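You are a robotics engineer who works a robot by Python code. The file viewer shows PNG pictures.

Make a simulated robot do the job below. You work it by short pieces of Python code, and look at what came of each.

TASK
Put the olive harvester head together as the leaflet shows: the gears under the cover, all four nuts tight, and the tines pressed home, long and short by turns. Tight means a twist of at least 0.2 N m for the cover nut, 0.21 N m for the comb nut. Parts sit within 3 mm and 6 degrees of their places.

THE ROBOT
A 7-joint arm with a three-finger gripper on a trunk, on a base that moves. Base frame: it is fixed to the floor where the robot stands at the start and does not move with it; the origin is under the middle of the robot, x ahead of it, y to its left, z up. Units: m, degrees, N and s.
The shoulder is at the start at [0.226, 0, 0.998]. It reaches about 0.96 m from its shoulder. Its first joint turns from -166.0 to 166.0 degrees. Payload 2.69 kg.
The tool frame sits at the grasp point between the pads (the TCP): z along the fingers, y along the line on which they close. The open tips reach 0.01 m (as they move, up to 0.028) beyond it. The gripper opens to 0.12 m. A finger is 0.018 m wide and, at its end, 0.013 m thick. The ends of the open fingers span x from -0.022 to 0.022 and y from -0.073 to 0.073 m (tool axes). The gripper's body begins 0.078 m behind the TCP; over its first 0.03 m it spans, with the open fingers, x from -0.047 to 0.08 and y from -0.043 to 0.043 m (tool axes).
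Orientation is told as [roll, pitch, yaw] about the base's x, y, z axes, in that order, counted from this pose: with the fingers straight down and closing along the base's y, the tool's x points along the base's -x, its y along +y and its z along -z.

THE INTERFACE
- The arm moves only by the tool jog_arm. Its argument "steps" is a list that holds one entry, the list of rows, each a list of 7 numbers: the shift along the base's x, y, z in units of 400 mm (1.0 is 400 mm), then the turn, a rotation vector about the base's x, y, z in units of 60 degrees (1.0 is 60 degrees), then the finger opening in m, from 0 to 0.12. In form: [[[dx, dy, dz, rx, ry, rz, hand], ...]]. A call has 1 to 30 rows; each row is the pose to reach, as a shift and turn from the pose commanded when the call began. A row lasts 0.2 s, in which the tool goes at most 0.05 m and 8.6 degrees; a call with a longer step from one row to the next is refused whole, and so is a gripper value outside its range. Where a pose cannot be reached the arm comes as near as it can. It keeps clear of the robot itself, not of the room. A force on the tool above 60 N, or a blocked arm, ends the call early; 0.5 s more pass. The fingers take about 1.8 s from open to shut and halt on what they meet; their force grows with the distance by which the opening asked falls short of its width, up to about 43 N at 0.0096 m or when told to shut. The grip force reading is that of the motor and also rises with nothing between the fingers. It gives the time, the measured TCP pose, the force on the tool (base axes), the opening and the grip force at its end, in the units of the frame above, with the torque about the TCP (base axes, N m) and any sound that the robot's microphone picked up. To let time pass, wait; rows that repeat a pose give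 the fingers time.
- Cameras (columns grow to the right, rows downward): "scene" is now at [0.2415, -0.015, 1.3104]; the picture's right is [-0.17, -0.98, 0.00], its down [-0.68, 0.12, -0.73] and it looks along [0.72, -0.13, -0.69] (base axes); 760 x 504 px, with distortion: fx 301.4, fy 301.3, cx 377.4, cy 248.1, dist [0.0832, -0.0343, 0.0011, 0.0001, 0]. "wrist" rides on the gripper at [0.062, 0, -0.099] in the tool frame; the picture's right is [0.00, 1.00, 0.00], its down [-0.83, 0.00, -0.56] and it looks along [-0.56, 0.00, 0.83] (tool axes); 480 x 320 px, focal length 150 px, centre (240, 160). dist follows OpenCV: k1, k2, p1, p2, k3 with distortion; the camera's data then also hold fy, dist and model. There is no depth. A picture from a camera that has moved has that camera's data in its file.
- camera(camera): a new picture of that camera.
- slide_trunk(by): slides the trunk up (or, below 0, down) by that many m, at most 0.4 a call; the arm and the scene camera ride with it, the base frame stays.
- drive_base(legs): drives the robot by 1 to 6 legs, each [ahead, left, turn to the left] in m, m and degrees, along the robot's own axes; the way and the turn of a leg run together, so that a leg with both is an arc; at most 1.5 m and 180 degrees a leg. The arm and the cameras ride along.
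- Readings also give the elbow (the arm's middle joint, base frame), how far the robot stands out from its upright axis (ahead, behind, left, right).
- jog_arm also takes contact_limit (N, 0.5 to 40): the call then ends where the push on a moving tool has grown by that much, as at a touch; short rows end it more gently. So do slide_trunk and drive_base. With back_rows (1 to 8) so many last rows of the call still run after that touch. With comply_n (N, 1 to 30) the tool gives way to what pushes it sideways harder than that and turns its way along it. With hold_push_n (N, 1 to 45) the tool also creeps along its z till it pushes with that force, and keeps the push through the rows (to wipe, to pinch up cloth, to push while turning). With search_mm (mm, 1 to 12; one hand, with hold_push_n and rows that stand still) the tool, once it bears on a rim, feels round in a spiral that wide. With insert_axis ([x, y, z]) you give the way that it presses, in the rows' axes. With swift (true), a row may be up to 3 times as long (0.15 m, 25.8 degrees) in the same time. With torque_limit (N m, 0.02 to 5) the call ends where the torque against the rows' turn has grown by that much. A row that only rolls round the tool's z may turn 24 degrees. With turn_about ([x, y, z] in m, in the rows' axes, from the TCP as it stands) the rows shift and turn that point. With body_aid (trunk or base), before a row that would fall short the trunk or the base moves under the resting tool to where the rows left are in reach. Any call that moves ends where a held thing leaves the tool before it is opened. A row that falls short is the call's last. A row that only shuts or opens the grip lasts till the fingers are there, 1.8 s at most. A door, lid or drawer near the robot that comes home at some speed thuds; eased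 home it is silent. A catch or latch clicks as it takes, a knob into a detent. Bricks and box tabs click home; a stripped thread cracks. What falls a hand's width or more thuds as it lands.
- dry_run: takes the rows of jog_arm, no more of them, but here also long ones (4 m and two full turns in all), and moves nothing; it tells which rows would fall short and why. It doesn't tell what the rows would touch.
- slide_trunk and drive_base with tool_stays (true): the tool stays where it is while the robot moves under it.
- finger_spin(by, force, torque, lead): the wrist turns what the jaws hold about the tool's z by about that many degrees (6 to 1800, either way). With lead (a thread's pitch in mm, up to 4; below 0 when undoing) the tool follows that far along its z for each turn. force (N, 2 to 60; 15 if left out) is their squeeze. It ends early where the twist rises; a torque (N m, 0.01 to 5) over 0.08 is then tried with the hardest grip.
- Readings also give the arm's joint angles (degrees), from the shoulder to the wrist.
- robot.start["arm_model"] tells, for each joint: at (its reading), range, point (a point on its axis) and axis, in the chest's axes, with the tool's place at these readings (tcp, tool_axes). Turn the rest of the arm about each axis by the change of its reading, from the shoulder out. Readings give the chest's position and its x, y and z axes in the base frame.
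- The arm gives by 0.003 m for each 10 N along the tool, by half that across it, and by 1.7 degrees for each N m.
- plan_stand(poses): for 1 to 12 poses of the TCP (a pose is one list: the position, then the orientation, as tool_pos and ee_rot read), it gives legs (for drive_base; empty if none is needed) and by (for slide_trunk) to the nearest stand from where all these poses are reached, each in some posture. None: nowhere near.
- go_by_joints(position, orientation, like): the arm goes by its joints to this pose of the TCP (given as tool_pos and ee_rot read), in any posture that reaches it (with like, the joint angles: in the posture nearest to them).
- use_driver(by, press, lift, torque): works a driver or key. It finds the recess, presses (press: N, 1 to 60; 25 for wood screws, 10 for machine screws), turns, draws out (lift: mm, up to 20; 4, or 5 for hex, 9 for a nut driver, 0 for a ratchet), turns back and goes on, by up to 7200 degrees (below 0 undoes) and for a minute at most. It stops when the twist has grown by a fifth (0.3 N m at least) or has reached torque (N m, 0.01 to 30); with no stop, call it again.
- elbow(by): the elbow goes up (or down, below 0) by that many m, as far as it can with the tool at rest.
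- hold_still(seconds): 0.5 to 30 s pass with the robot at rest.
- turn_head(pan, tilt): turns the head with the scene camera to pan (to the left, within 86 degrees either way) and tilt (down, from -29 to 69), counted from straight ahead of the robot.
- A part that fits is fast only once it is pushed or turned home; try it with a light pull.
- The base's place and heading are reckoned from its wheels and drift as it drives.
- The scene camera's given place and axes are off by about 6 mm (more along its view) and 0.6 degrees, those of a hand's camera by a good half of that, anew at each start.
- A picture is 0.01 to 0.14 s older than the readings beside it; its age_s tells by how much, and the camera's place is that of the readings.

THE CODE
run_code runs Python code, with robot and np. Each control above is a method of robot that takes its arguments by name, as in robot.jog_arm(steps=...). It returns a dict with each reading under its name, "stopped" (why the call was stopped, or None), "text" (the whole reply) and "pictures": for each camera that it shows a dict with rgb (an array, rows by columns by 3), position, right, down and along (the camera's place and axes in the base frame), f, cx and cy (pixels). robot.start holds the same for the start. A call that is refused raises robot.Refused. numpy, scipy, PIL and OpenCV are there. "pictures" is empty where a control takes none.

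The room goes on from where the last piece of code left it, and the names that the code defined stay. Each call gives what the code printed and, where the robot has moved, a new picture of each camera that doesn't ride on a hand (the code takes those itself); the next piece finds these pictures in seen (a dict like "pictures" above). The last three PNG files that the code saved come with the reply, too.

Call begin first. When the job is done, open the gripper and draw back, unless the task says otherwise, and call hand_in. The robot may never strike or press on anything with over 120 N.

Request:
begin()

```text
The code runs in /workdir/runs/start0.
t: 0.0
tool_pos: [0.5351, 0.0423, 1.1201]
ee_rot: [0.0, 0.1, 0.1]
contact_force: [0.0, 0.5, -0.3]
moment: [0.03, 0.01, 0.0]
width: 0.1198
grasp_force: 0.0
joint angles: [62.8, 121.3, -49.6, 109.4, -44.0, 110.4, -112.9]
elbow: [0.3854, -0.2518, 1.2035]
trunk travel left (down, up): [-0.575, 0.038]
robot x, y, heading: [-0.0026, -0.0012, 0.2]
stands out: [0.583, 0.306, 0.306, 0.317]
chest position: [0.1259, 0.0012, 0.998]
chest axes: [[1.0, 0.0, 0.0], [0.0, 1.0, 0.0], [0.0, 0.0, 1.0]]
head pan, tilt: [-10.0, 43.4]
at 0 s; pictures: scene
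```

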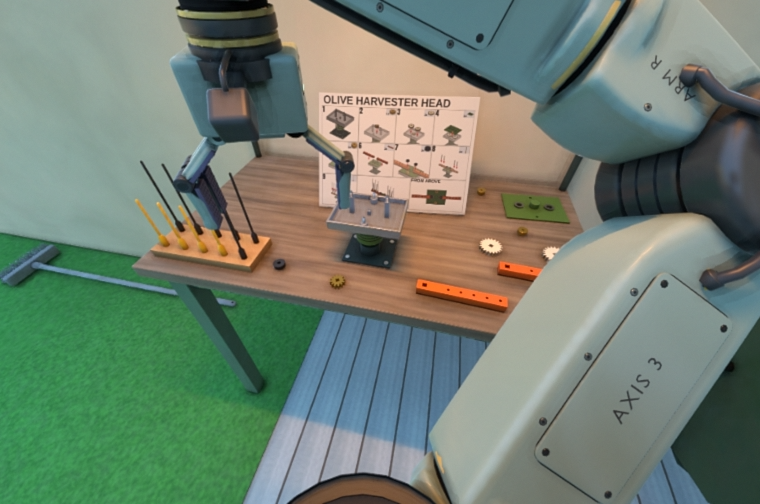

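```python
import numpy as np, cv2, json
from PIL import Image
print({k:v for k,v in robot.start.items() if k not in ('pictures','text')})
r=robot.camera(camera='wrist')
print(r['text'])
p=r['pictures']['wrist']
print({k:v for k,v in p.items() if k!='rgb'})
Image.fromarray(p['rgb']).resize((1440,960),Image.LANCZOS).save('w.png')
r=robot.camera(camera='scene')
p=r['pictures']['scene']
print({k:v for k,v in p.items() if k!='rgb'})
Image.fromarray(p['rgb'][60:340,120:600]).resize((1440,840),Image.LANCZOS).save('s.png')
```

```text
{'stopped': None, 't': 0.0, 'tool_pos': [0.5351, 0.0423, 1.1201], 'ee_rot': [0.0, 0.1, 0.1], 'contact_force': [0.0, 0.5, -0.3], 'moment': [0.03, 0.01, 0.0], 'width': 0.1198, 'grasp_force': 0.0, 'joint angles': [62.8, 121.3, -49.6, 109.4, -44.0, 110.4, -112.9], 'elbow': [0.3854, -0.2518, 1.2035], 'trunk travel left (down, up)': [-0.575, 0.038], 'robot x, y, heading': [-0.0026, -0.0012, 0.2], 'stands out': [0.583, 0.306, 0.306, 0.317], 'chest position': [0.1259, 0.0012, 0.998], 'chest axes': [[1.0, 0.0, 0.0], [0.0, 1.0, 0.0], [0.0, 0.0, 1.0]], 'head pan, tilt': [-10.0, 43.4], 'arm_model': {'at': [62.84, 121.34, -49.62, 109.38, -43.98, 110.45, -112.94], 'range': [[-164.0, 164.0], [-66.0, 124.0], [-147.0, 147.0], [2.0, 147.0], [-164.0, 164.0], [-115.0, 115.0], [-172.0, 172.0]], 'point': [[0.1, 0.0, 0.1], [0.1, 0.0, 0.0], [0.1421, -0.0821, 0.0562], [0.2588, -0.2507, 0.2068], [0.32, -0.169, 0.2708], [0.4093, 0.0422, 0.3563], [0.4093, 0.0422, 0.2863]], 'axis': [[0.0, 0.0, -1.0], [-0.8898, -0.4564, 0.0], [0.3898, -0.76, 0.5201], [-0.7573, 0.0568, 0.6506], [0.365, 0.8629, 0.3494], [-0.921, 0.3895, 0.0001], [-0.0001, 0.0001, -1.0]], 'slides': [False, False, False, False, False, False, False], 'tcp': [0.4093, 0.0422, 0.1209], 'tool_axes': [[-1.0, -0.0002, 0.0001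], [-0.0002, 1.0, 0.0001], [-0.0001, 0.0001, -1.0]]}}
taken
{'position': array([0.4733, 0.0409, 1.2193]), 'right': array([-4.8e-03,  1.0e+00, -8.0e-04]), 'down': array([0.8311, 0.0044, 0.5562]), 'along': array([ 0.5562,  0.0019, -0.8311]), 'f': 149.7, 'cx': 240.0, 'cy': 160.0, 'age_s': 0.04}
{'position': array([ 0.2415, -0.015 ,  1.3104]), 'right': array([-0.173 , -0.9849,  0.    ]), 'down': array([-0.6762,  0.1187, -0.7271]), 'along': array([ 0.7161, -0.1258, -0.6866]), 'f': 301.4, 'cx': 377.4, 'cy': 248.1, 'fy': 301.3, 'dist': array([ 0.0832, -0.0343,  0.0011,  0.0001,  0.    ]), 'model': 'radial', 'age_s': 0.027}
at 0 s; pictures: w.png, s.png
```

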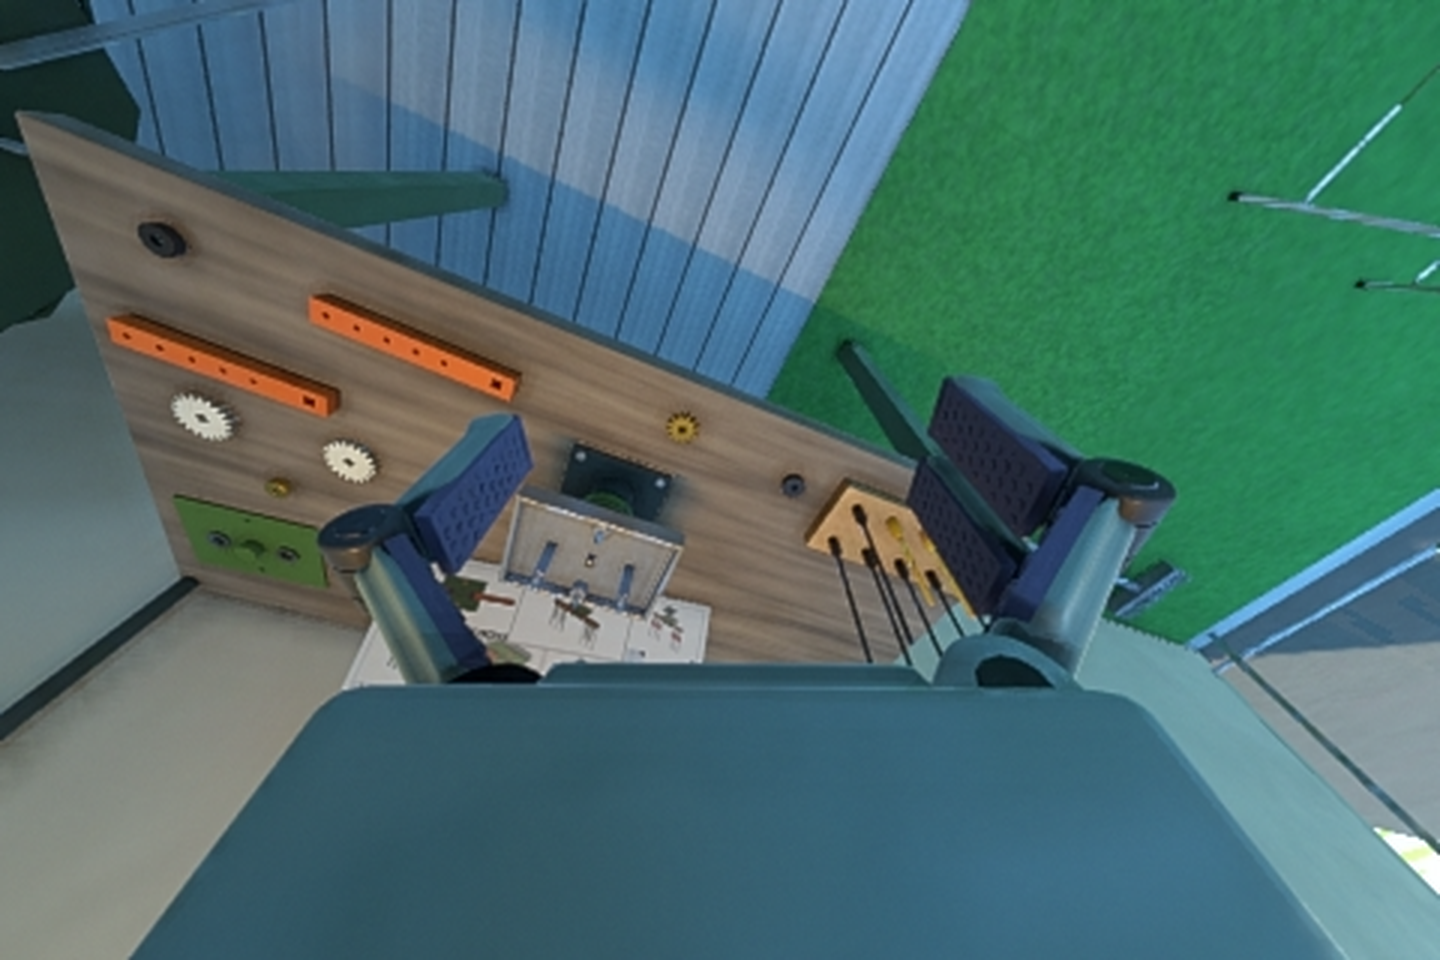

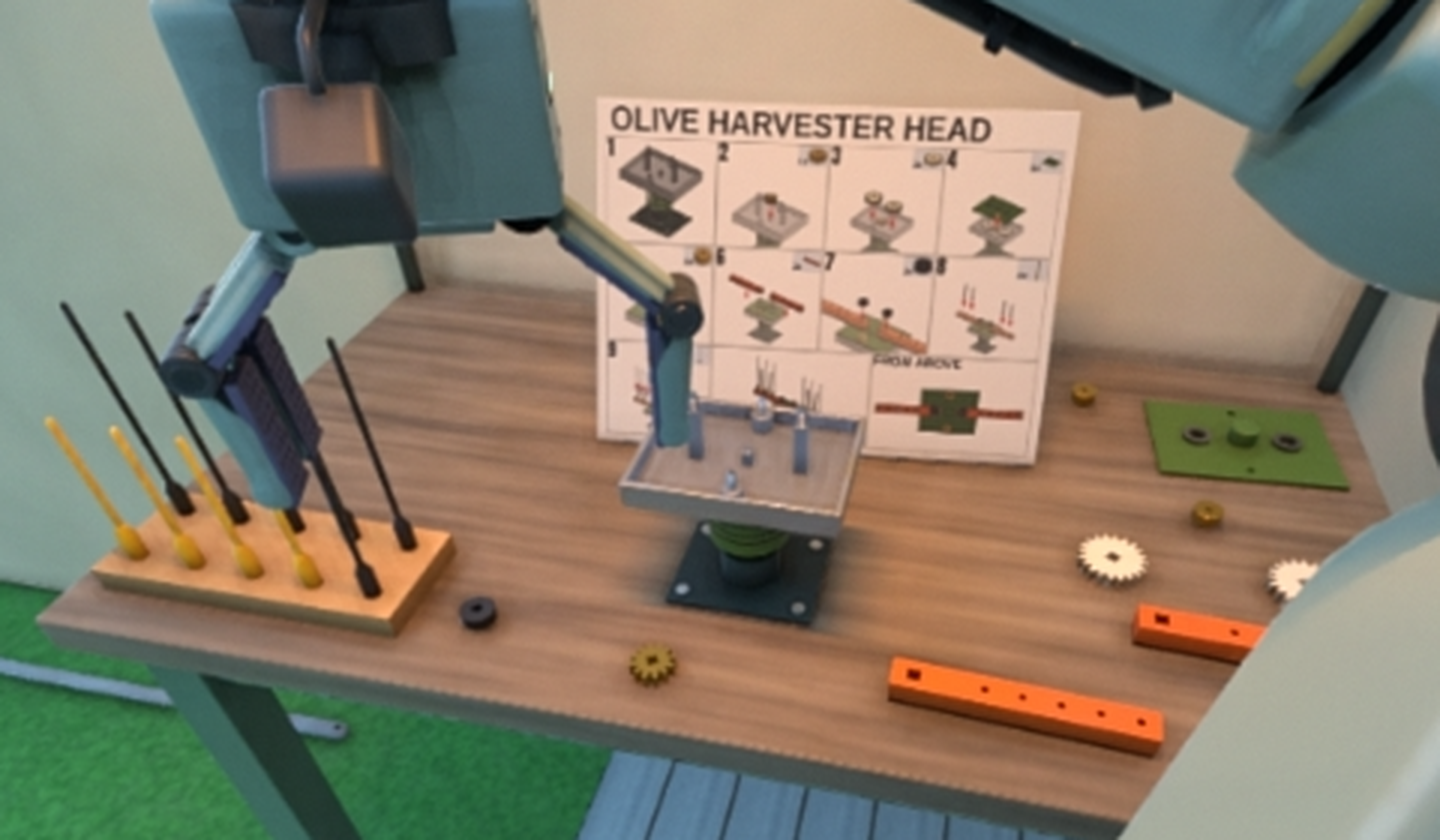

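```python
from scipy.spatial.transform import Rotation as Rot
import time
np.set_printoptions(precision=4,suppress=True,linewidth=160)
def ray(p,u,v):
    if 'dist' in p and p['dist'] is not None:
        K=np.array([[p['f'],0,p['cx']],[0,p.get('fy',p['f']),p['cy']],[0,0,1]])
        x,y=cv2.undistortPoints(np.array([[[u,v]]],float),K,np.array(p['dist']))[0,0]
    else:
        x=(u-p['cx'])/p['f'];y=(v-p['cy'])/p['f']
    d=np.array(p['along'])+x*np.array(p['right'])+y*np.array(p['down'])
    return np.array(p['position']),d/np.linalg.norm(d)
def onz(p,u,v,z):
    o,d=ray(p,u,v);return o+d*(z-o[2])/d[2]
def proj(p,X):
    X=np.atleast_2d(X)-np.array(p['position'])
    c=np.stack([X@np.array(p['right']),X@np.array(p['down']),X@np.array(p['along'])],1)
    if 'dist' in p and p['dist'] is not None:
        K=np.array([[p['f'],0,p['cx']],[0,p.get('fy',p['f']),p['cy']],[0,0,1]])
        return cv2.projectPoints(c,np.zeros(3),np.zeros(3),K,np.array(p['dist']))[0][:,0]
    return c[:,:2]/c[:,2:]*p['f']+[p['cx'],p['cy']]
def tri(obs):
    A=np.zeros((3,3));b=np.zeros(3);rs=[]
    for p,u,v in obs:
        o,d=ray(p,u,v);M=np.eye(3)-np.outer(d,d);A+=M;b+=M@o;rs.append((o,M))
    X=np.linalg.solve(A,b)
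    return X,[round(float(np.linalg.norm(M@(X-o)))*1000,1) for o,M in rs]
S0=robot.camera(camera='scene')['pictures']['scene'];W0=robot.camera(camera='wrist')['pictures']['wrist']
def s(u,v):return (S0,120+u/3,60+v/3)
def w(u,v):return (W0,u/3,v/3)
for n,a,b in [('pinion',s(652,660),w(682,428)),('bnut',s(479,607),w(793,486)),('gear',s(1113,556),w(350,461)),('nut',s(1207,511),w(279,488)),('comb sq',s(913,675),w(497,384)),('comb2 sq',s(1162,620),w(309,401)),('bolt',s(797,608),w(580,456)),('bolt2',s(681,590),w(660,482)),('cover knob',s(1244,428),w(247,550)),('hs corner',s(622,483),w(684,546)),('hs corner2',s(841,517),w(518,497))]:
    print(n,*tri([a,b]))
```

```text
pinion [ 0.6943 -0.0011  0.7913] [2.3, 2.3]
bnut [0.7539 0.1217 0.8114] [0.7, 0.7]
gear [ 0.7534 -0.3975  0.7734] [7.1, 7.1]
nut [ 0.7949 -0.5053  0.7718] [8.1, 8.1]
comb sq [ 0.6503 -0.1905  0.784 ] [4.1, 4.1]
comb2 sq [ 0.6736 -0.3996  0.7791] [5.4, 5.4]
bolt [ 0.7369 -0.1201  0.7808] [3.1, 3.1]
bolt2 [ 0.7652 -0.0297  0.7901] [2.6, 2.6]
cover knob [ 0.8888 -0.5896  0.7843] [9.9, 9.9]
hs corner [0.7537 0.0055 0.9127] [4.0, 4.0]
hs corner2 [ 0.718  -0.1463  0.888 ] [3.9, 3.9]
at 0 s; pictures: none, as the robot has not moved
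```

```python
for n,a in [('FL',s(40,620)),('BL',s(415,290)),('BR',s(1330,392)),('FR w',w(18,113)),('front',s(1140,795)),('rackFL',s(97,575)),('rackFR',s(392,625)),('rackBR',s(452,540)),('nut2',s(1084,392)),('cover',s(1244,440)),('bnut2',w(161,238)),('gear2',w(203,416)),('leafL',s(598,440)),('leafR',s(1033,463)),('pinion',s(652,660)),('pinion w',w(682,428)),('base',s(750,570))]:
    print(n,onz(*a,0.78))
print(robot.plan_stand(poses=[[0.89,-0.59,0.8,0,0,0],[0.8,0.35,0.85,0,0,0],[0.75,-0.07,0.95,0,0,0],[0.98,-0.5,0.8,0,0,0],[0.55,-0.55,0.8,0,0,0]]))
```

```text
FL [0.8316 0.4574 0.78  ]
BL [1.3545 0.235  0.78  ]
BR [ 0.9514 -0.7262  0.78  ]
FR w [ 0.4338 -0.4943  0.78  ]
front [ 0.533 -0.314  0.78 ]
rackFL [0.8782 0.4332 0.78  ]
rackFR [0.7781 0.1948 0.78  ]
rackBR [0.8735 0.1571 0.78  ]
nut2 [ 0.999  -0.4822  0.78  ]
cover [ 0.8896 -0.5968  0.78  ]
bnut2 [ 0.5178 -0.4433  0.78  ]
gear2 [ 0.6874 -0.5146  0.78  ]
leafL [1.0023 0.0274 0.78  ]
leafR [ 0.8912 -0.3837  0.78  ]
pinion [ 0.7054 -0.003   0.78  ]
pinion w [0.6992 0.0001 0.78  ]
base [ 0.791  -0.0924  0.78  ]
{'stopped': None, 'text': 'legs: [[0.3, -0.15, 0.0]]\nby: 0.0', 'legs': [[0.3, -0.15, 0.0]], 'by': 0.0, 'pictures': {}}
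at 0 s; pictures: scene
```

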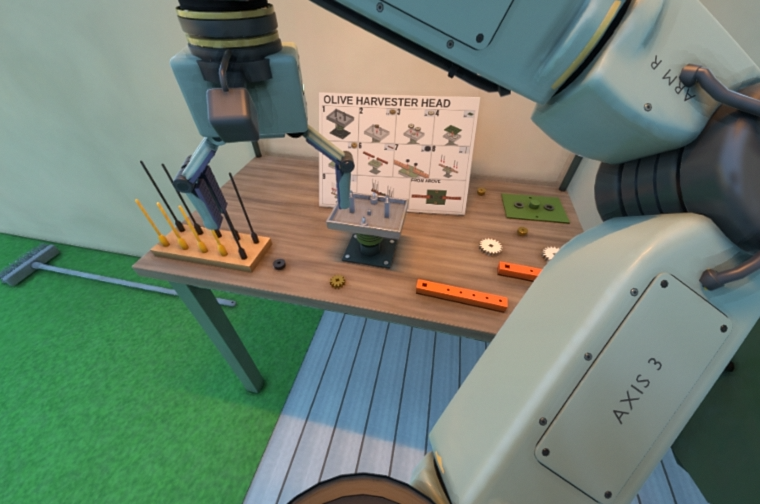

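```python
X=0.22*np.array([0.9225,-0.386])+0.13*np.array([0.386,0.9225])
r=robot.drive_base(legs=[[0,0,-22.7],[0.22,0.13,0]])
print(r['text'])
```

```text
t: 3.3
tool_pos: [0.762, -0.1286, 1.1196]
ee_rot: [0.0, 0.0, -22.6]
contact_force: [1.0, -0.2, -0.2]
moment: [0.0, 0.08, -0.02]
width: 0.1198
grasp_force: 0.0
joint angles: [62.9, 121.3, -49.6, 109.4, -44.0, 110.5, -112.9]
elbow: [0.5093, -0.3414, 1.2049]
trunk travel left (down, up): [-0.575, 0.038]
robot x, y, heading: [0.2486, 0.037, -22.7]
stands out: [0.583, 0.306, 0.306, 0.317]
chest position: [0.3671, -0.0108, 0.9973]
chest axes: [[0.9231, -0.3846, -0.0003], [0.3846, 0.9231, -0.0002], [0.0004, 0.0, 1.0]]
head pan, tilt: [-10.0, 43.4]
at 3 s; pictures: scene
```

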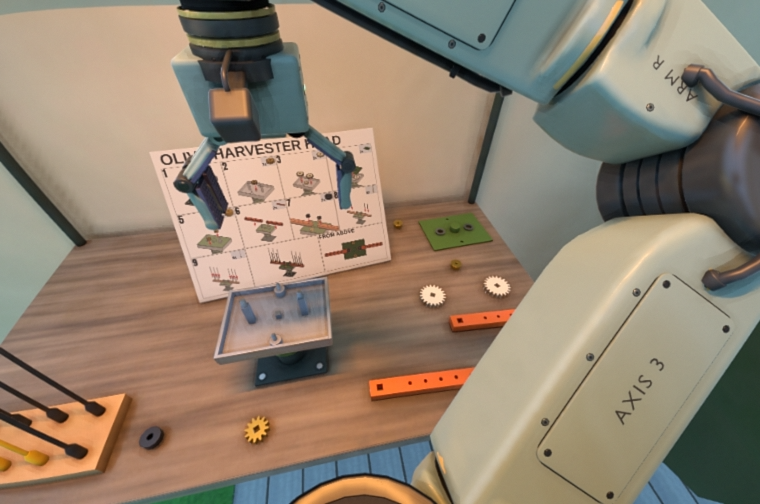

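```python
TH=-22.7
RT=Rot.from_euler('z',TH,degrees=True).as_matrix()   # table frame -> base
R0=np.diag([-1.,1,-1])
def Rrpy(r,p,y):return Rot.from_euler('xyz',[r,p,y],degrees=True).as_matrix()@R0
def rpy(R):return Rot.from_matrix(R@R0.T).as_euler('xyz',degrees=True)
ST={'last':r,'w':0.12}
def upd(r):
    if 'tool_pos' in r: ST['last']=r
    return r
def cur():
    r=ST['last'];return RT.T@np.array(r['tool_pos']),RT.T@Rrpy(*r['ee_rot'])
def toT(p):
    q=dict(p)
    for k in ('position','right','down','along'):q[k]=RT.T@np.array(p[k])
    return q
def show(r=None,tag=''):
    r=r or ST['last'];P=RT.T@np.array(r['tool_pos']);R=RT.T@Rrpy(*r['ee_rot'])
    print(tag,'t',r['t'],'P',P,'rpy',np.round(rpy(R),1),'F',np.round(RT.T@np.array(r['contact_force']),1),'M',np.round(RT.T@np.array(r['moment']),2),'w',r['width'],'g',r['grasp_force'],'stop:',r['stopped'], *[f'{k}: {r[k]}' for k in r if 'sound' in k or 'hear' in k])
def rowsfor(dP,rv,w,step=0.03,astep=7,n=None):
    n=n or max(1,int(np.ceil(max(np.linalg.norm(dP)/step,np.linalg.norm(rv)/astep))))
    return [list(RT@dP*(i/n)/0.4)+list(RT@rv*(i/n)/60)+[w] for i in range(1,n+1)]
def rel(dP=(0,0,0),rv=(0,0,0),w=None,step=0.03,astep=7,hold=0,n=None,quiet=False,**kw):
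    if w is not None:ST['w']=w
    dP=np.array(dP,float);rv=np.array(rv,float)
    N=n or max(1,int(np.ceil(max(np.linalg.norm(dP)/step,np.linalg.norm(rv)/astep))))
    k=int(np.ceil(N/(30-hold)))
    for j in range(k):
        rows=rowsfor(dP/k,rv/k,ST['w'],n=int(np.ceil(N/k)))
        if j==k-1:rows+= [rows[-1]]*hold
        r=upd(robot.jog_arm(steps=[[[float(x) for x in q] for q in rows]],**kw))
        if r['stopped']:break
    if not quiet or r['stopped']:show(r)
    return r
def goto(P=None,o=None,w=None,**kw):
    P0,Rc=cur()
    dP=np.zeros(3) if P is None else np.array(P,float)-P0
    if o is None:rv=np.zeros(3)
    else:
        R=Rrpy(*o) if len(np.shape(o))==1 else o
        rv=np.degrees(Rot.from_matrix(R@Rc.T).as_rotvec())
    return rel(dP,rv,w,**kw)
def dry(P,o):
    P0,Rc=cur();rv=np.degrees(Rot.from_matrix(Rrpy(*o)@Rc.T).as_rotvec())
    rows=rowsfor(np.array(P)-P0,rv,ST['w'],step=0.05,astep=10)
    return robot.dry_run(steps=[[[float(x) for x in q] for q in rows]])['text']
PICS={}
def snap(name,cam='wrist'):
    p=toT(robot.camera(camera=cam)['pictures'][cam]);p['tool']=cur();p['width']=ST['last']['width'];PICS[name]=p;return p
def view(p,fn,box=None,sc=3,flip=False,marks=None,grid=None):
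    im=p['rgb'];H,W=im.shape[:2]
    x0,y0,x1,y1=box or (0,0,W,H)
    x0=max(0,int(x0));y0=max(0,int(y0));x1=min(W,int(x1));y1=min(H,int(y1))
    a=cv2.resize(im[y0:y1,x0:x1],None,fx=sc,fy=sc,interpolation=cv2.INTER_CUBIC)
    if marks is not None:
        for u,v in marks:
            cv2.drawMarker(a,(int(round((u-x0+.5)*sc-.5)),int(round((v-y0+.5)*sc-.5))),(255,0,0),cv2.MARKER_CROSS,10,1)
    if grid:
        for u in range(int(np.ceil(x0/grid))*grid,x1,grid):
            X=int((u-x0+.5)*sc);cv2.line(a,(X,0),(X,8),(255,255,0),1);cv2.putText(a,str(u),(X-12,22),0,0.4,(255,255,0),1)
        for v in range(int(np.ceil(y0/grid))*grid,y1,grid):
            Y=int((v-y0+.5)*sc);cv2.line(a,(0,Y),(8,Y),(255,255,0),1);cv2.putText(a,str(v),(10,Y+4),0,0.4,(255,255,0),1)
    if flip:a=a[::-1,::-1]
    if fn:Image.fromarray(np.ascontiguousarray(a)).save(fn)
    return a
S0T=toT(S0);S1=snap('S1','scene')
for n,a,b in [('TL',(319.5,92.5),(150,152)),('TR',(480,97.5),(373,128)),('BL',(319.3,206.7),(200,303)),('BR',(464.3,214.3),(390,260)),('pinion',(337.3,280),(257,428)),('bnut',(279.7,262.3),(151,436)),('gear',(491,245.3),(432,294)),('nut2',(481.3,190.7),(398,223)),('knob',(534.7,202.7),(455,226)),('hs c',(327.3,221),(214,359)),('hs c2',(400.3,232.3),(332,337))]:
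    print(n,*tri([(S0T,*a),(S1,*b)]))
show();print(list(r.keys()))
view(S1,'s.png',(130,110,530,460),3)
```

```text
TL [1.0124 0.4089 1.0642] [2.6, 2.6]
TR [1.1296 0.0086 1.0395] [2.9, 2.9]
BL [0.8985 0.4073 0.7927] [2.8, 2.8]
BR [ 0.9614 -0.005   0.7847] [4.2, 4.2]
pinion [0.6418 0.2672 0.7927] [2.1, 2.1]
bnut [0.6561 0.4103 0.8037] [2.3, 2.3]
gear [ 0.8452 -0.0739  0.7832] [3.3, 3.3]
nut2 [ 1.1034 -0.056   0.7809] [3.0, 3.0]
knob [ 1.0515 -0.2011  0.7913] [2.6, 2.6]
hs c [0.6921 0.2949 0.9182] [3.4, 3.4]
hs c2 [0.7041 0.1408 0.9048] [2.6, 2.6]
 t 3.3 P [0.7526 0.1754 1.1196] rpy [0.  0.  0.1] F [ 1.   0.2 -0.2] M [-0.03  0.07 -0.02] w 0.1198 g 0.0 stop: None
['stopped', 'text', 't', 'tool_pos', 'ee_rot', 'contact_force', 'moment', 'width', 'grasp_force', 'joint angles', 'elbow', 'trunk travel left (down, up)', 'robot x, y, heading', 'stands out', 'chest position', 'chest axes', 'head pan, tilt', 'pictures']
at 3 s; pictures: s.png
```

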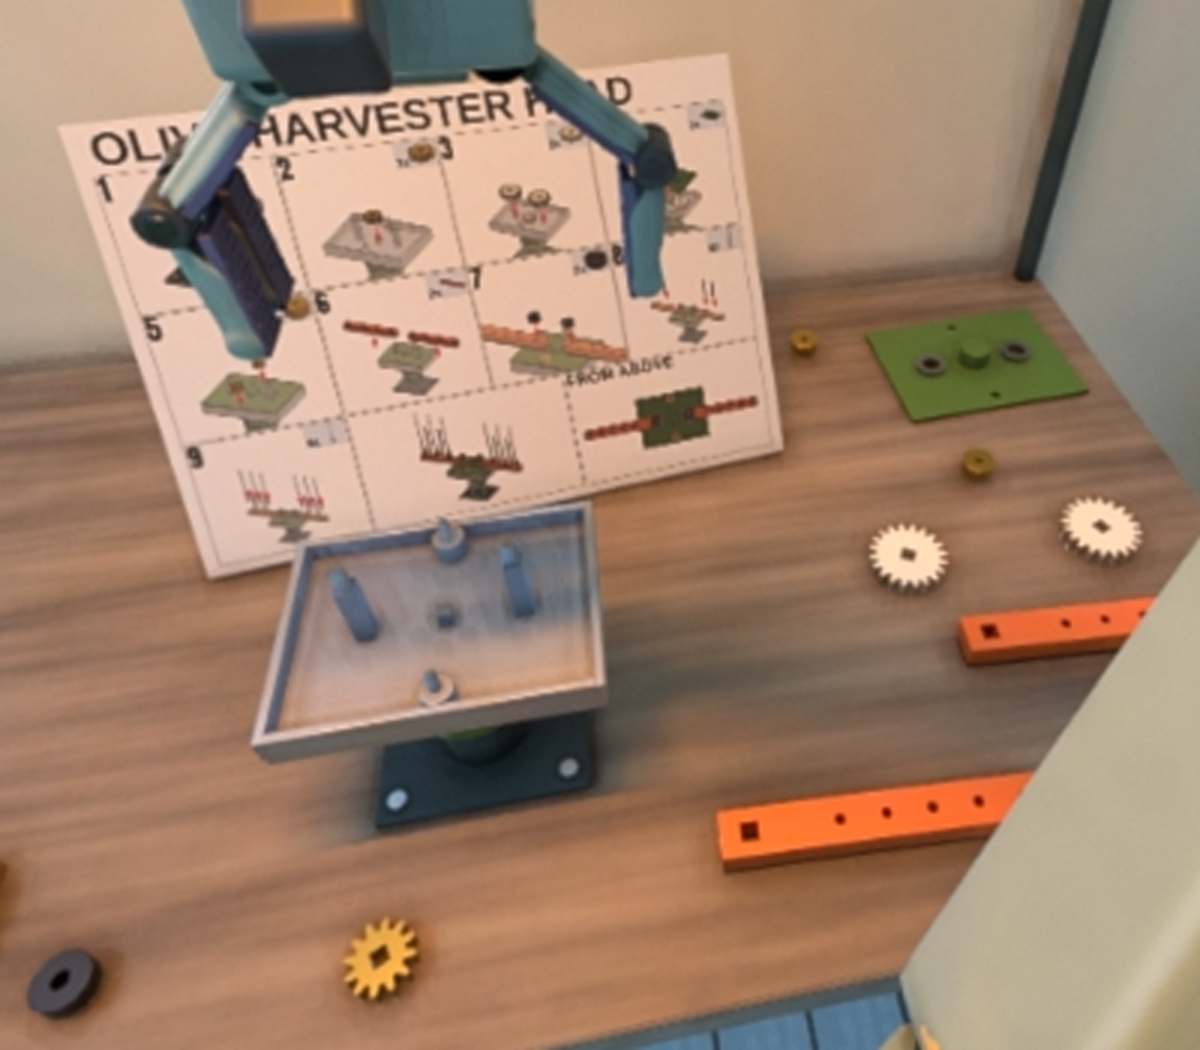

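```python
print(dry([0.85,0.30,1.08],[0,-45,0]))
goto([0.85,0.30,1.08],[0,-45,0])
p=snap('L1');view(p,'w.png',(0,0,480,240),3,flip=True)
```

```text
every row is in reach
 t 5.1 P [0.8492 0.3    1.0812] rpy [ -0.2 -45.2  -0.2] F [ 0.8 -0.6 -0.8] M [ 0.01 -0.06 -0.01] w 0.1198 g 0.1 stop: None
at 5 s; pictures: scene, w.png
```

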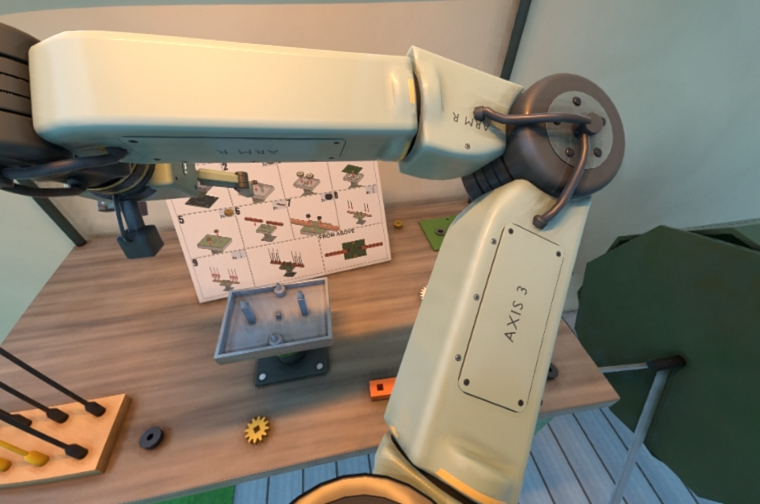

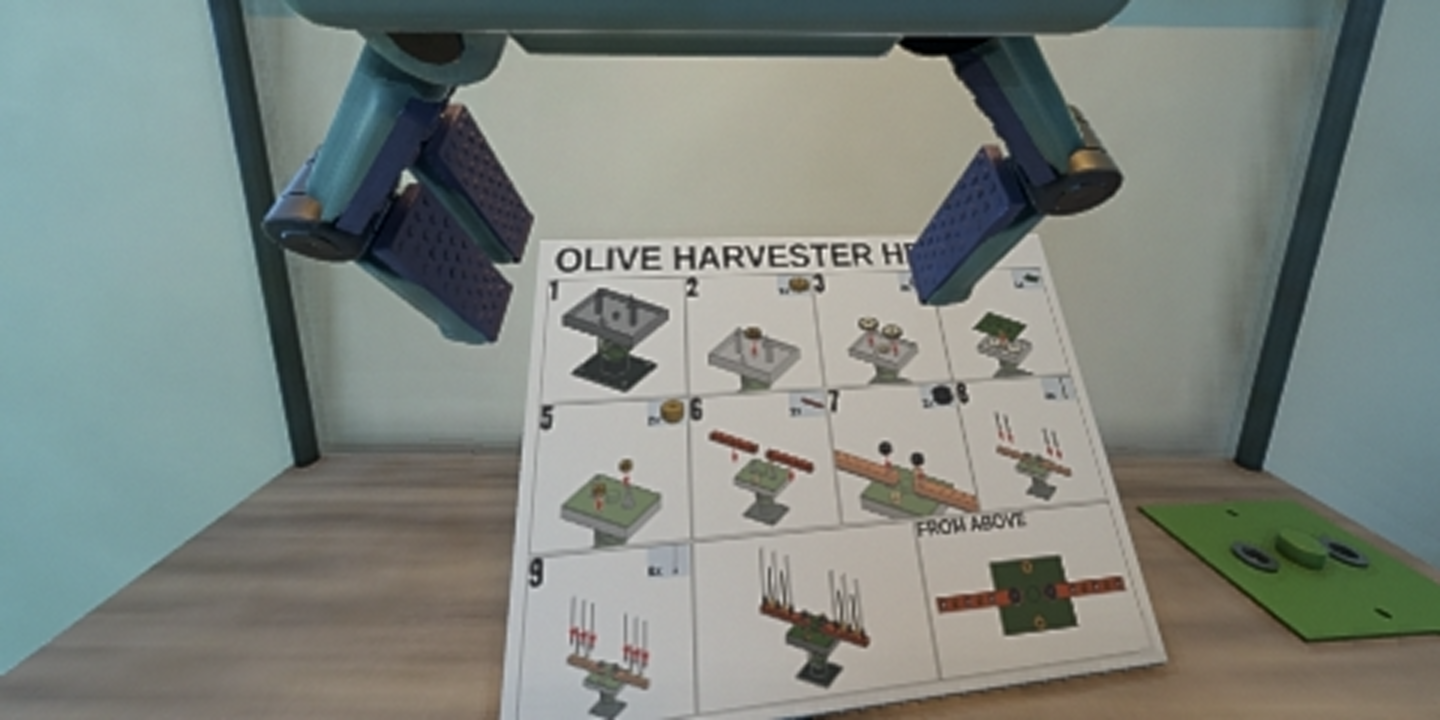

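```python
def fl(X,Y,box=(0,0,480,240),sc=3):return (box[2]-X/sc-.5,box[3]-Y/sc-.5)
L1=PICS['L1']
C={}
for n,a,b in [('TL',fl(542,241),(150,152)),('TR',fl(1037,237),(373,128)),('BR',fl(1167,662),(390,260))]:
    C[n],e=tri([(L1,*a),(S1,*b)]);print(n,C[n],e)
n=np.cross(C['TL']-C['TR'],C['BR']-C['TR']);n/=np.linalg.norm(n);print(n)
```

```text
TL [1.0643 0.4354 1.0418] [3.1, 3.1]
TR [1.1405 0.0087 1.0321] [1.2, 1.2]
BR [ 0.9789 -0.0054  0.7665] [1.5, 1.5]
[-0.8391 -0.1618  0.5193]
at 5 s; pictures: none, as the robot has not moved
```

```python
nL=n.copy()
def dl(P):return (np.array(P)-C['TL'])@nL
for i,P in enumerate([[1.0,0.30,1.02],[1.02,0.12,0.99]]):
    print(dl(P),dry(P,[0,-40,10]))
    goto(P,[0,-40,10])
    p=snap(f'L{i+2}');view(p,f'w{i}.png',(60,0,420,220),4,flip=True)
```

```text
0.06452297725720184 every row is in reach
 t 6.9 P [1.0005 0.3014 1.0189] rpy [  0.4 -39.7   9.8] F [0.6 0.4 0.1] M [0.01 0.01 0.03] w 0.1198 g 0.1 stop: None
0.06128657233630301 every row is in reach
 t 8.8 P [1.0212 0.1186 0.9903] rpy [ -0.2 -40.2  10.4] F [-0.3  0.4 -0.4] M [ 0.01 -0.03  0.05] w 0.1198 g 0.0 stop: None
at 9 s; pictures: scene, w0.png, w1.png
```

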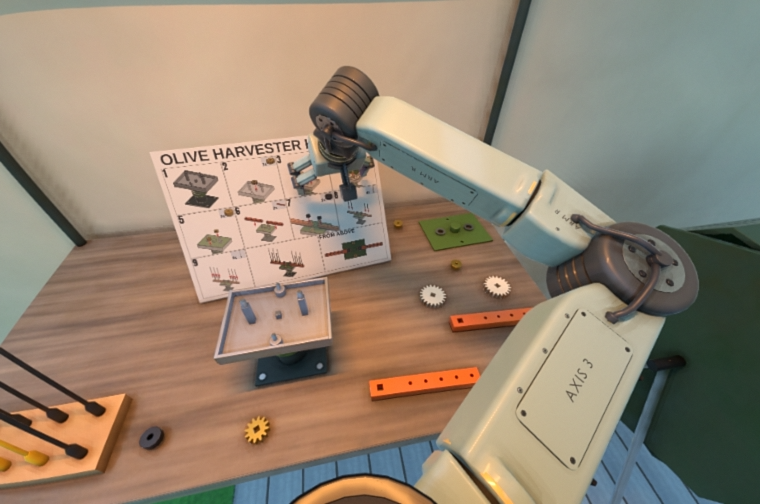

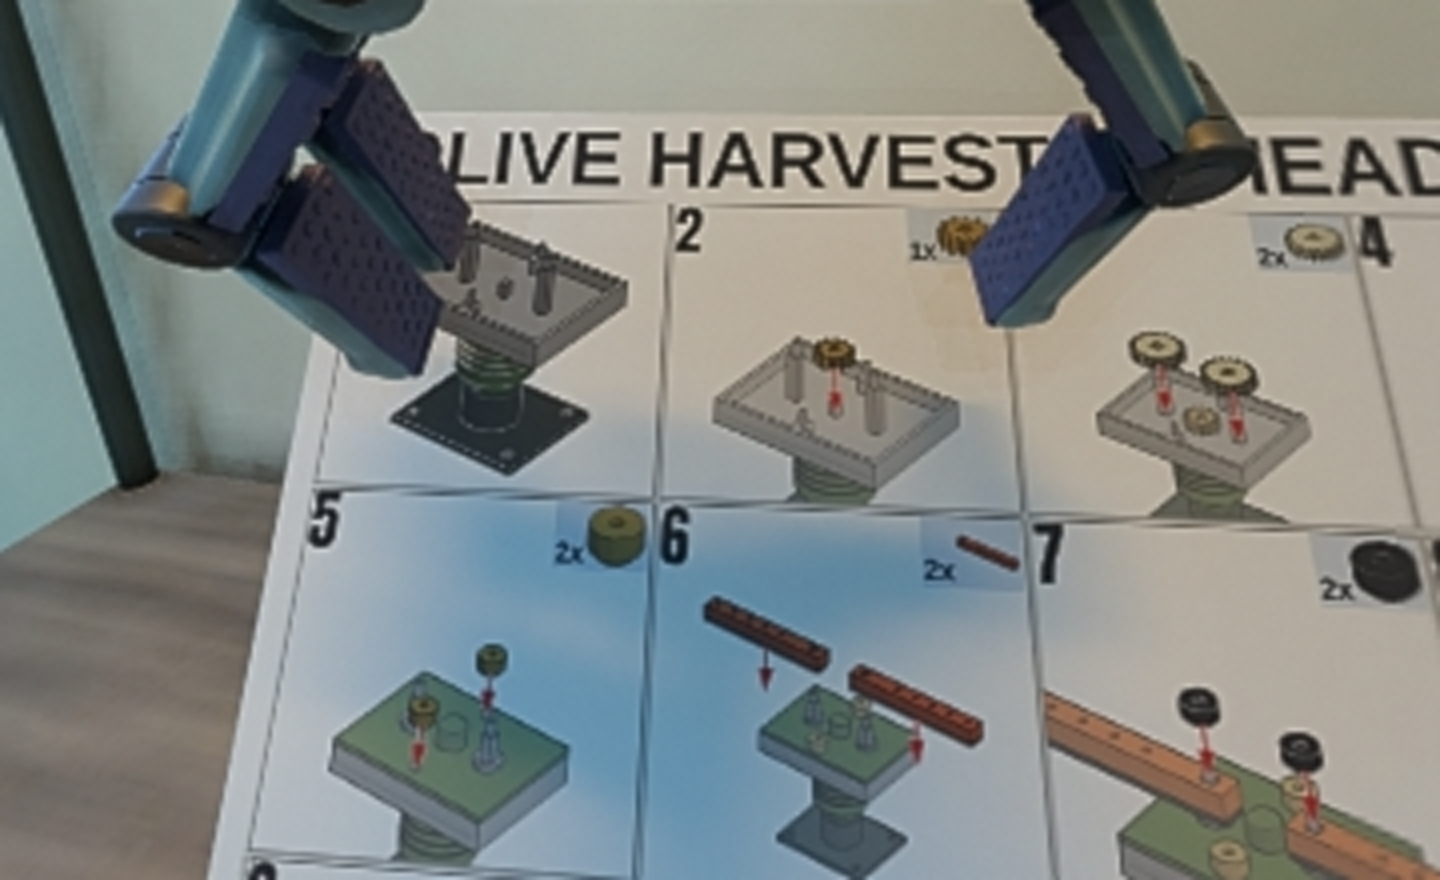

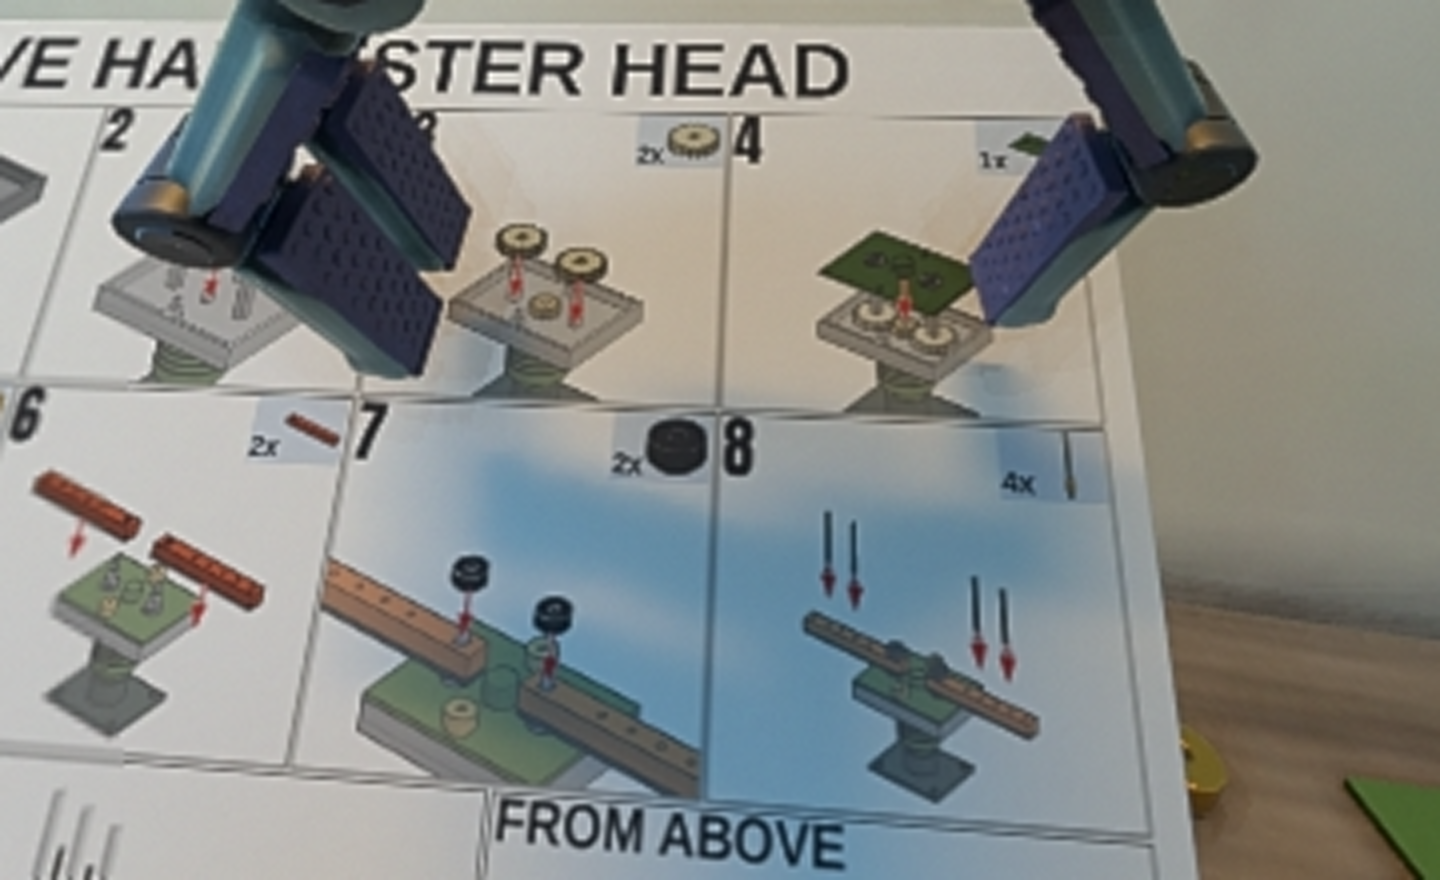

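```python
P=[0.97,0.14,0.925];print(dl(P),dry(P,[0,-22,10]))
goto(P,[0,-22,10])
p=snap('L4');view(p,'w0.png',(60,40,420,220),4,flip=True)
P=[0.955,0.28,0.935];print(dl(P),dry(P,[0,-18,10]))
goto(P,[0,-18,10])
p=snap('L5');view(p,'w1.png',(60,40,420,220),4,flip=True)
```

```text
0.06624945892948432 every row is in reach
 t 10.0 P [0.9676 0.1397 0.9243] rpy [  0.1 -22.   10.1] F [ 0.2  0.2 -0.7] M [-0.    0.03  0.  ] w 0.1198 g 0.1 stop: None
0.061376060042254196 every row is in reach
 t 11.5 P [0.9558 0.2804 0.9337] rpy [ -0.2 -17.7  10.1] F [0.1 0.2 0.4] M [ 0.01 -0.01 -0.01] w 0.1198 g 0.1 stop: None
at 12 s; pictures: scene, w0.png, w1.png
```

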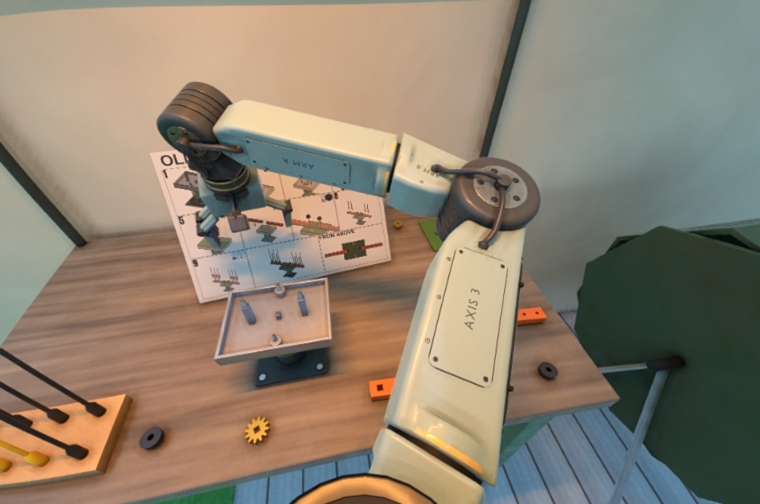

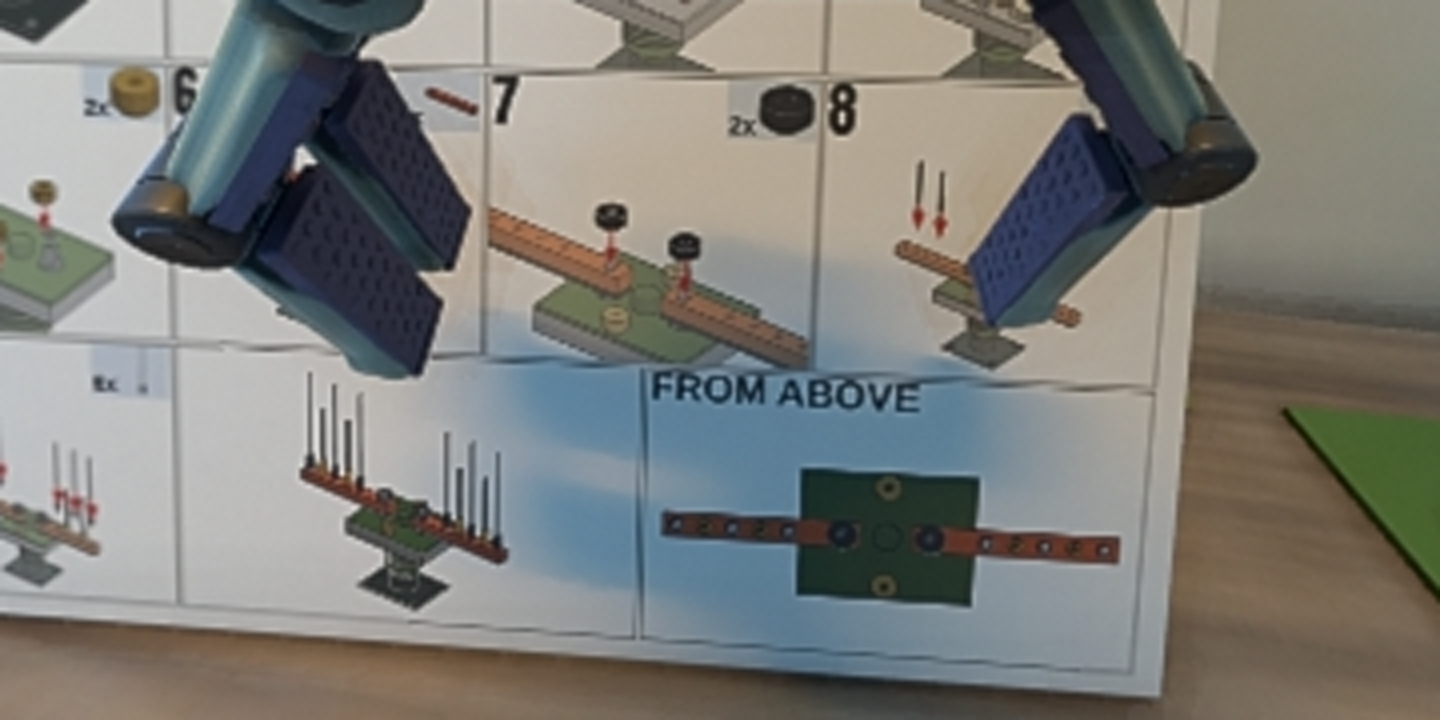

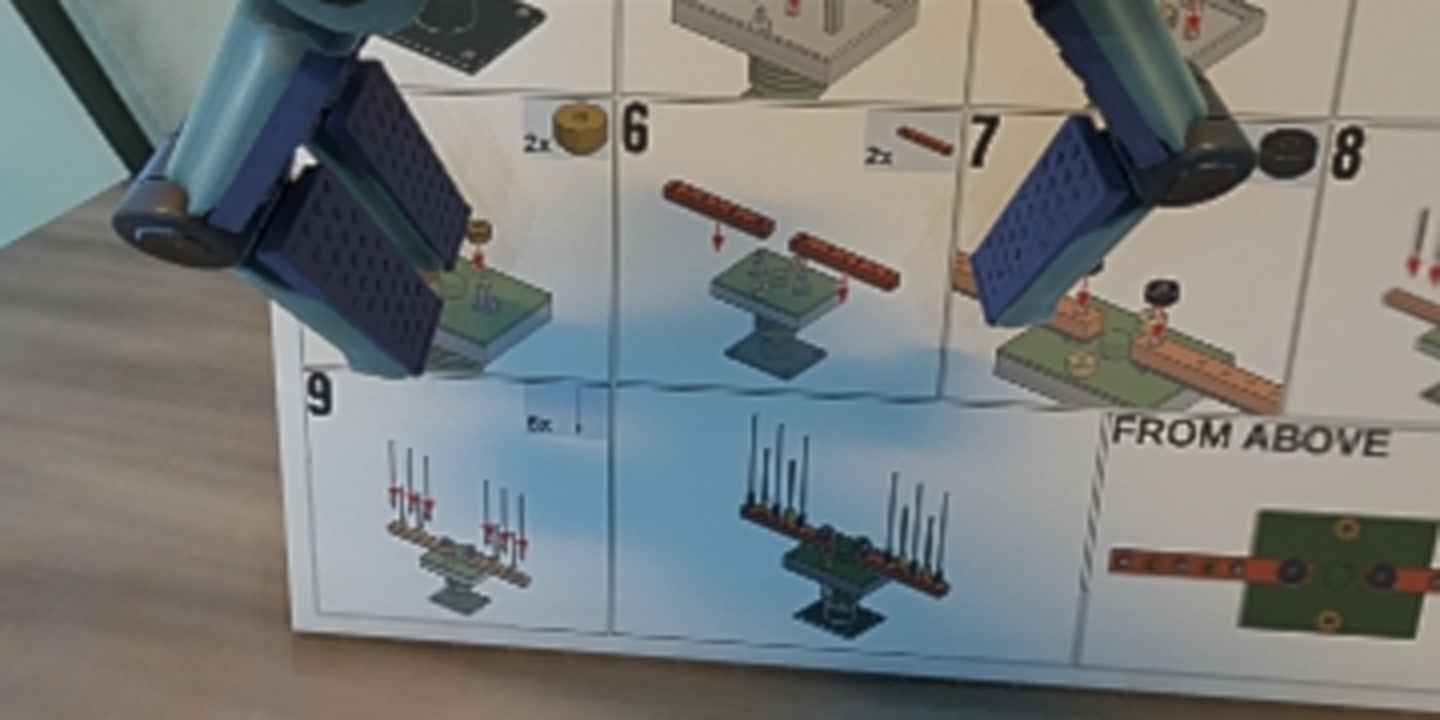

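```python
goto([0.90,0.26,1.03],[0,-8,5])
goto([0.77,0.22,1.0],[0,0,0])
robot.hold_still(seconds=0.5)
p=snap('H1');view(p,'w0.png',(100,0,380,200),5,flip=True)
```

```text
t 12.8 P [0.899  0.2604 1.0313] rpy [-0.1 -8.4  5.1] F [-0.1  0.8 -0.1] M [-0.03  0.01 -0.03] w 0.1198 g 0.0 stop: None
 t 14.3 P [0.7716 0.2189 0.999 ] rpy [ 0.1  0.  -0.4] F [-0.4  0.4 -0.7] M [0.02 0.01 0.01] w 0.1198 g 0.0 stop: None
at 15 s; pictures: scene, w0.png
```

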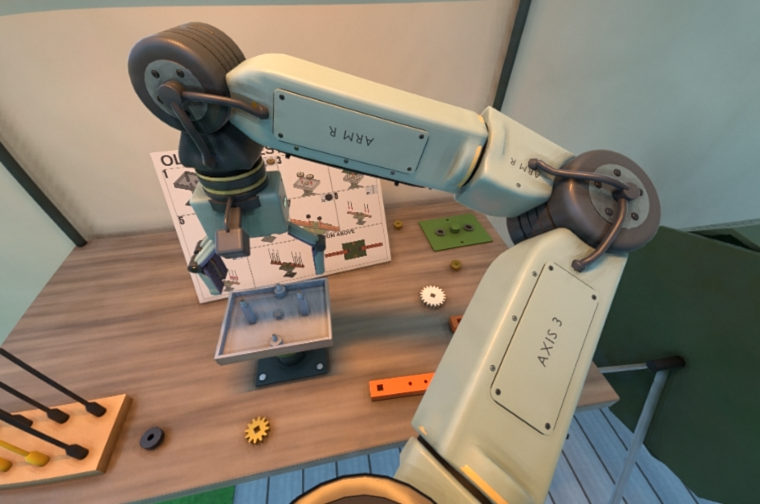

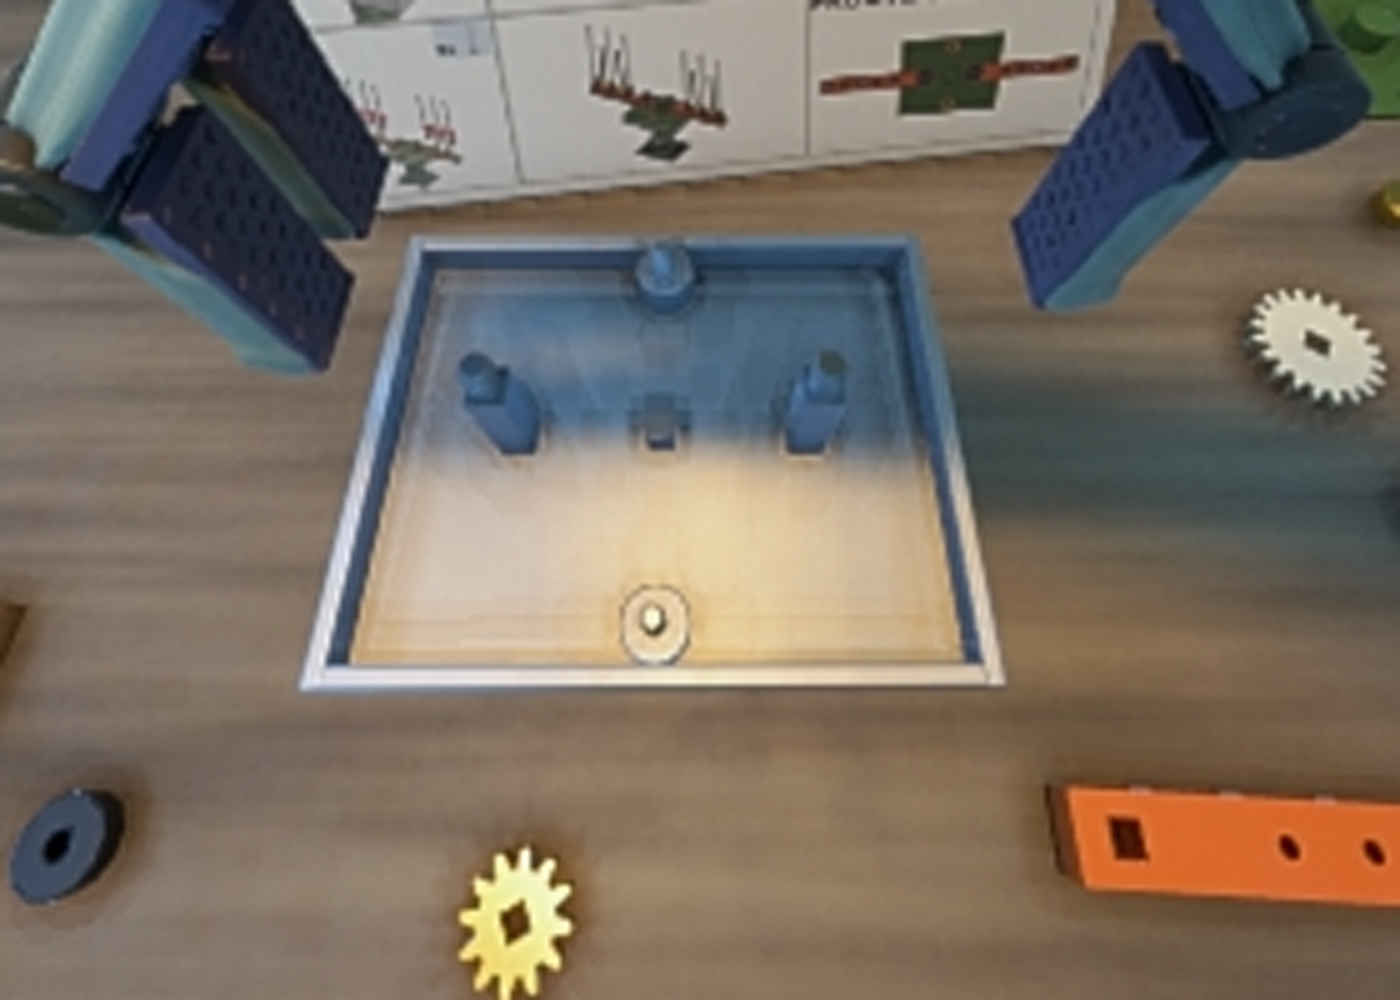

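```python
def settle(s=0.5):return upd(robot.hold_still(seconds=s))
print(ST['last']['joint angles'])
for nm,P,o in [('H2',[0.76,0.22,0.98],[0,0,0]),('H3',[0.76,0.22,0.98],[0,0,60]),('H4',[0.76,0.22,0.98],[0,0,120]),('H5',[0.76,0.22,0.98],[0,0,30]),('H6',[0.76,0.22,0.98],[0,0,-45])]:
    d=dry(P,o);print(nm,d)
    if 'every row' not in d:continue
    goto(P,o,quiet=True);r=settle();show();print(r['joint angles'])
    snap(nm)
for i,nm in enumerate(['H2','H3','H4']):
    if nm in PICS:view(PICS[nm],f'w{i}.png',(100,0,380,200),5,grid=20)
```

```text
[51.7, 107.3, -59.4, 121.7, -58.2, 104.8, -100.4]
H2 every row is in reach
 t 15.8 P [0.7592 0.2186 0.9803] rpy [0.2 0.1 0.1] F [-0.2 -0.3 -0.8] M [-0.01  0.05  0.  ] w 0.1198 g 0.0 stop: None
[52.5, 105.9, -60.1, 125.3, -58.8, 103.4, -99.1]
H3 every row is in reach
 t 18.7 P [0.7603 0.2223 0.9792] rpy [ 0.  0. 60.] F [-0.1 -0.6  0.5] M [ 0.03  0.   -0.02] w 0.1198 g 0.1 stop: None
[50.5, 104.0, -59.4, 125.1, -60.1, 105.4, -157.4]
H4 would fall short: row 3, 4, 5, 6, 7 (row 3: joint 6, 7 at its end (1 is at the shoulder); short by 0.002 m and 5.0 degrees; another posture of the arm reaches the last pose; with body_aid the robot looks for a place from which the rows are in reach)
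H5 every row is in reach
 t 20.8 P [0.7607 0.2203 0.9814] rpy [-0.2  0.1 30.2] F [ 0.1  0.3 -0.1] M [-0.02  0.01  0.  ] w 0.1198 g 0.1 stop: None
[54.3, 109.9, -61.8, 125.2, -57.3, 99.8, -131.3]
H6 every row is in reach
 t 23.9 P [0.7585 0.2201 0.98  ] rpy [  0.   -0.1 -45.2] F [-0.5  0.4 -1.2] M [-0.02  0.    0.  ] w 0.1198 g 0.1 stop: None
[56.3, 113.2, -63.0, 125.3, -55.5, 96.5, -58.2]
at 24 s; pictures: scene, w0.png, w1.png
```

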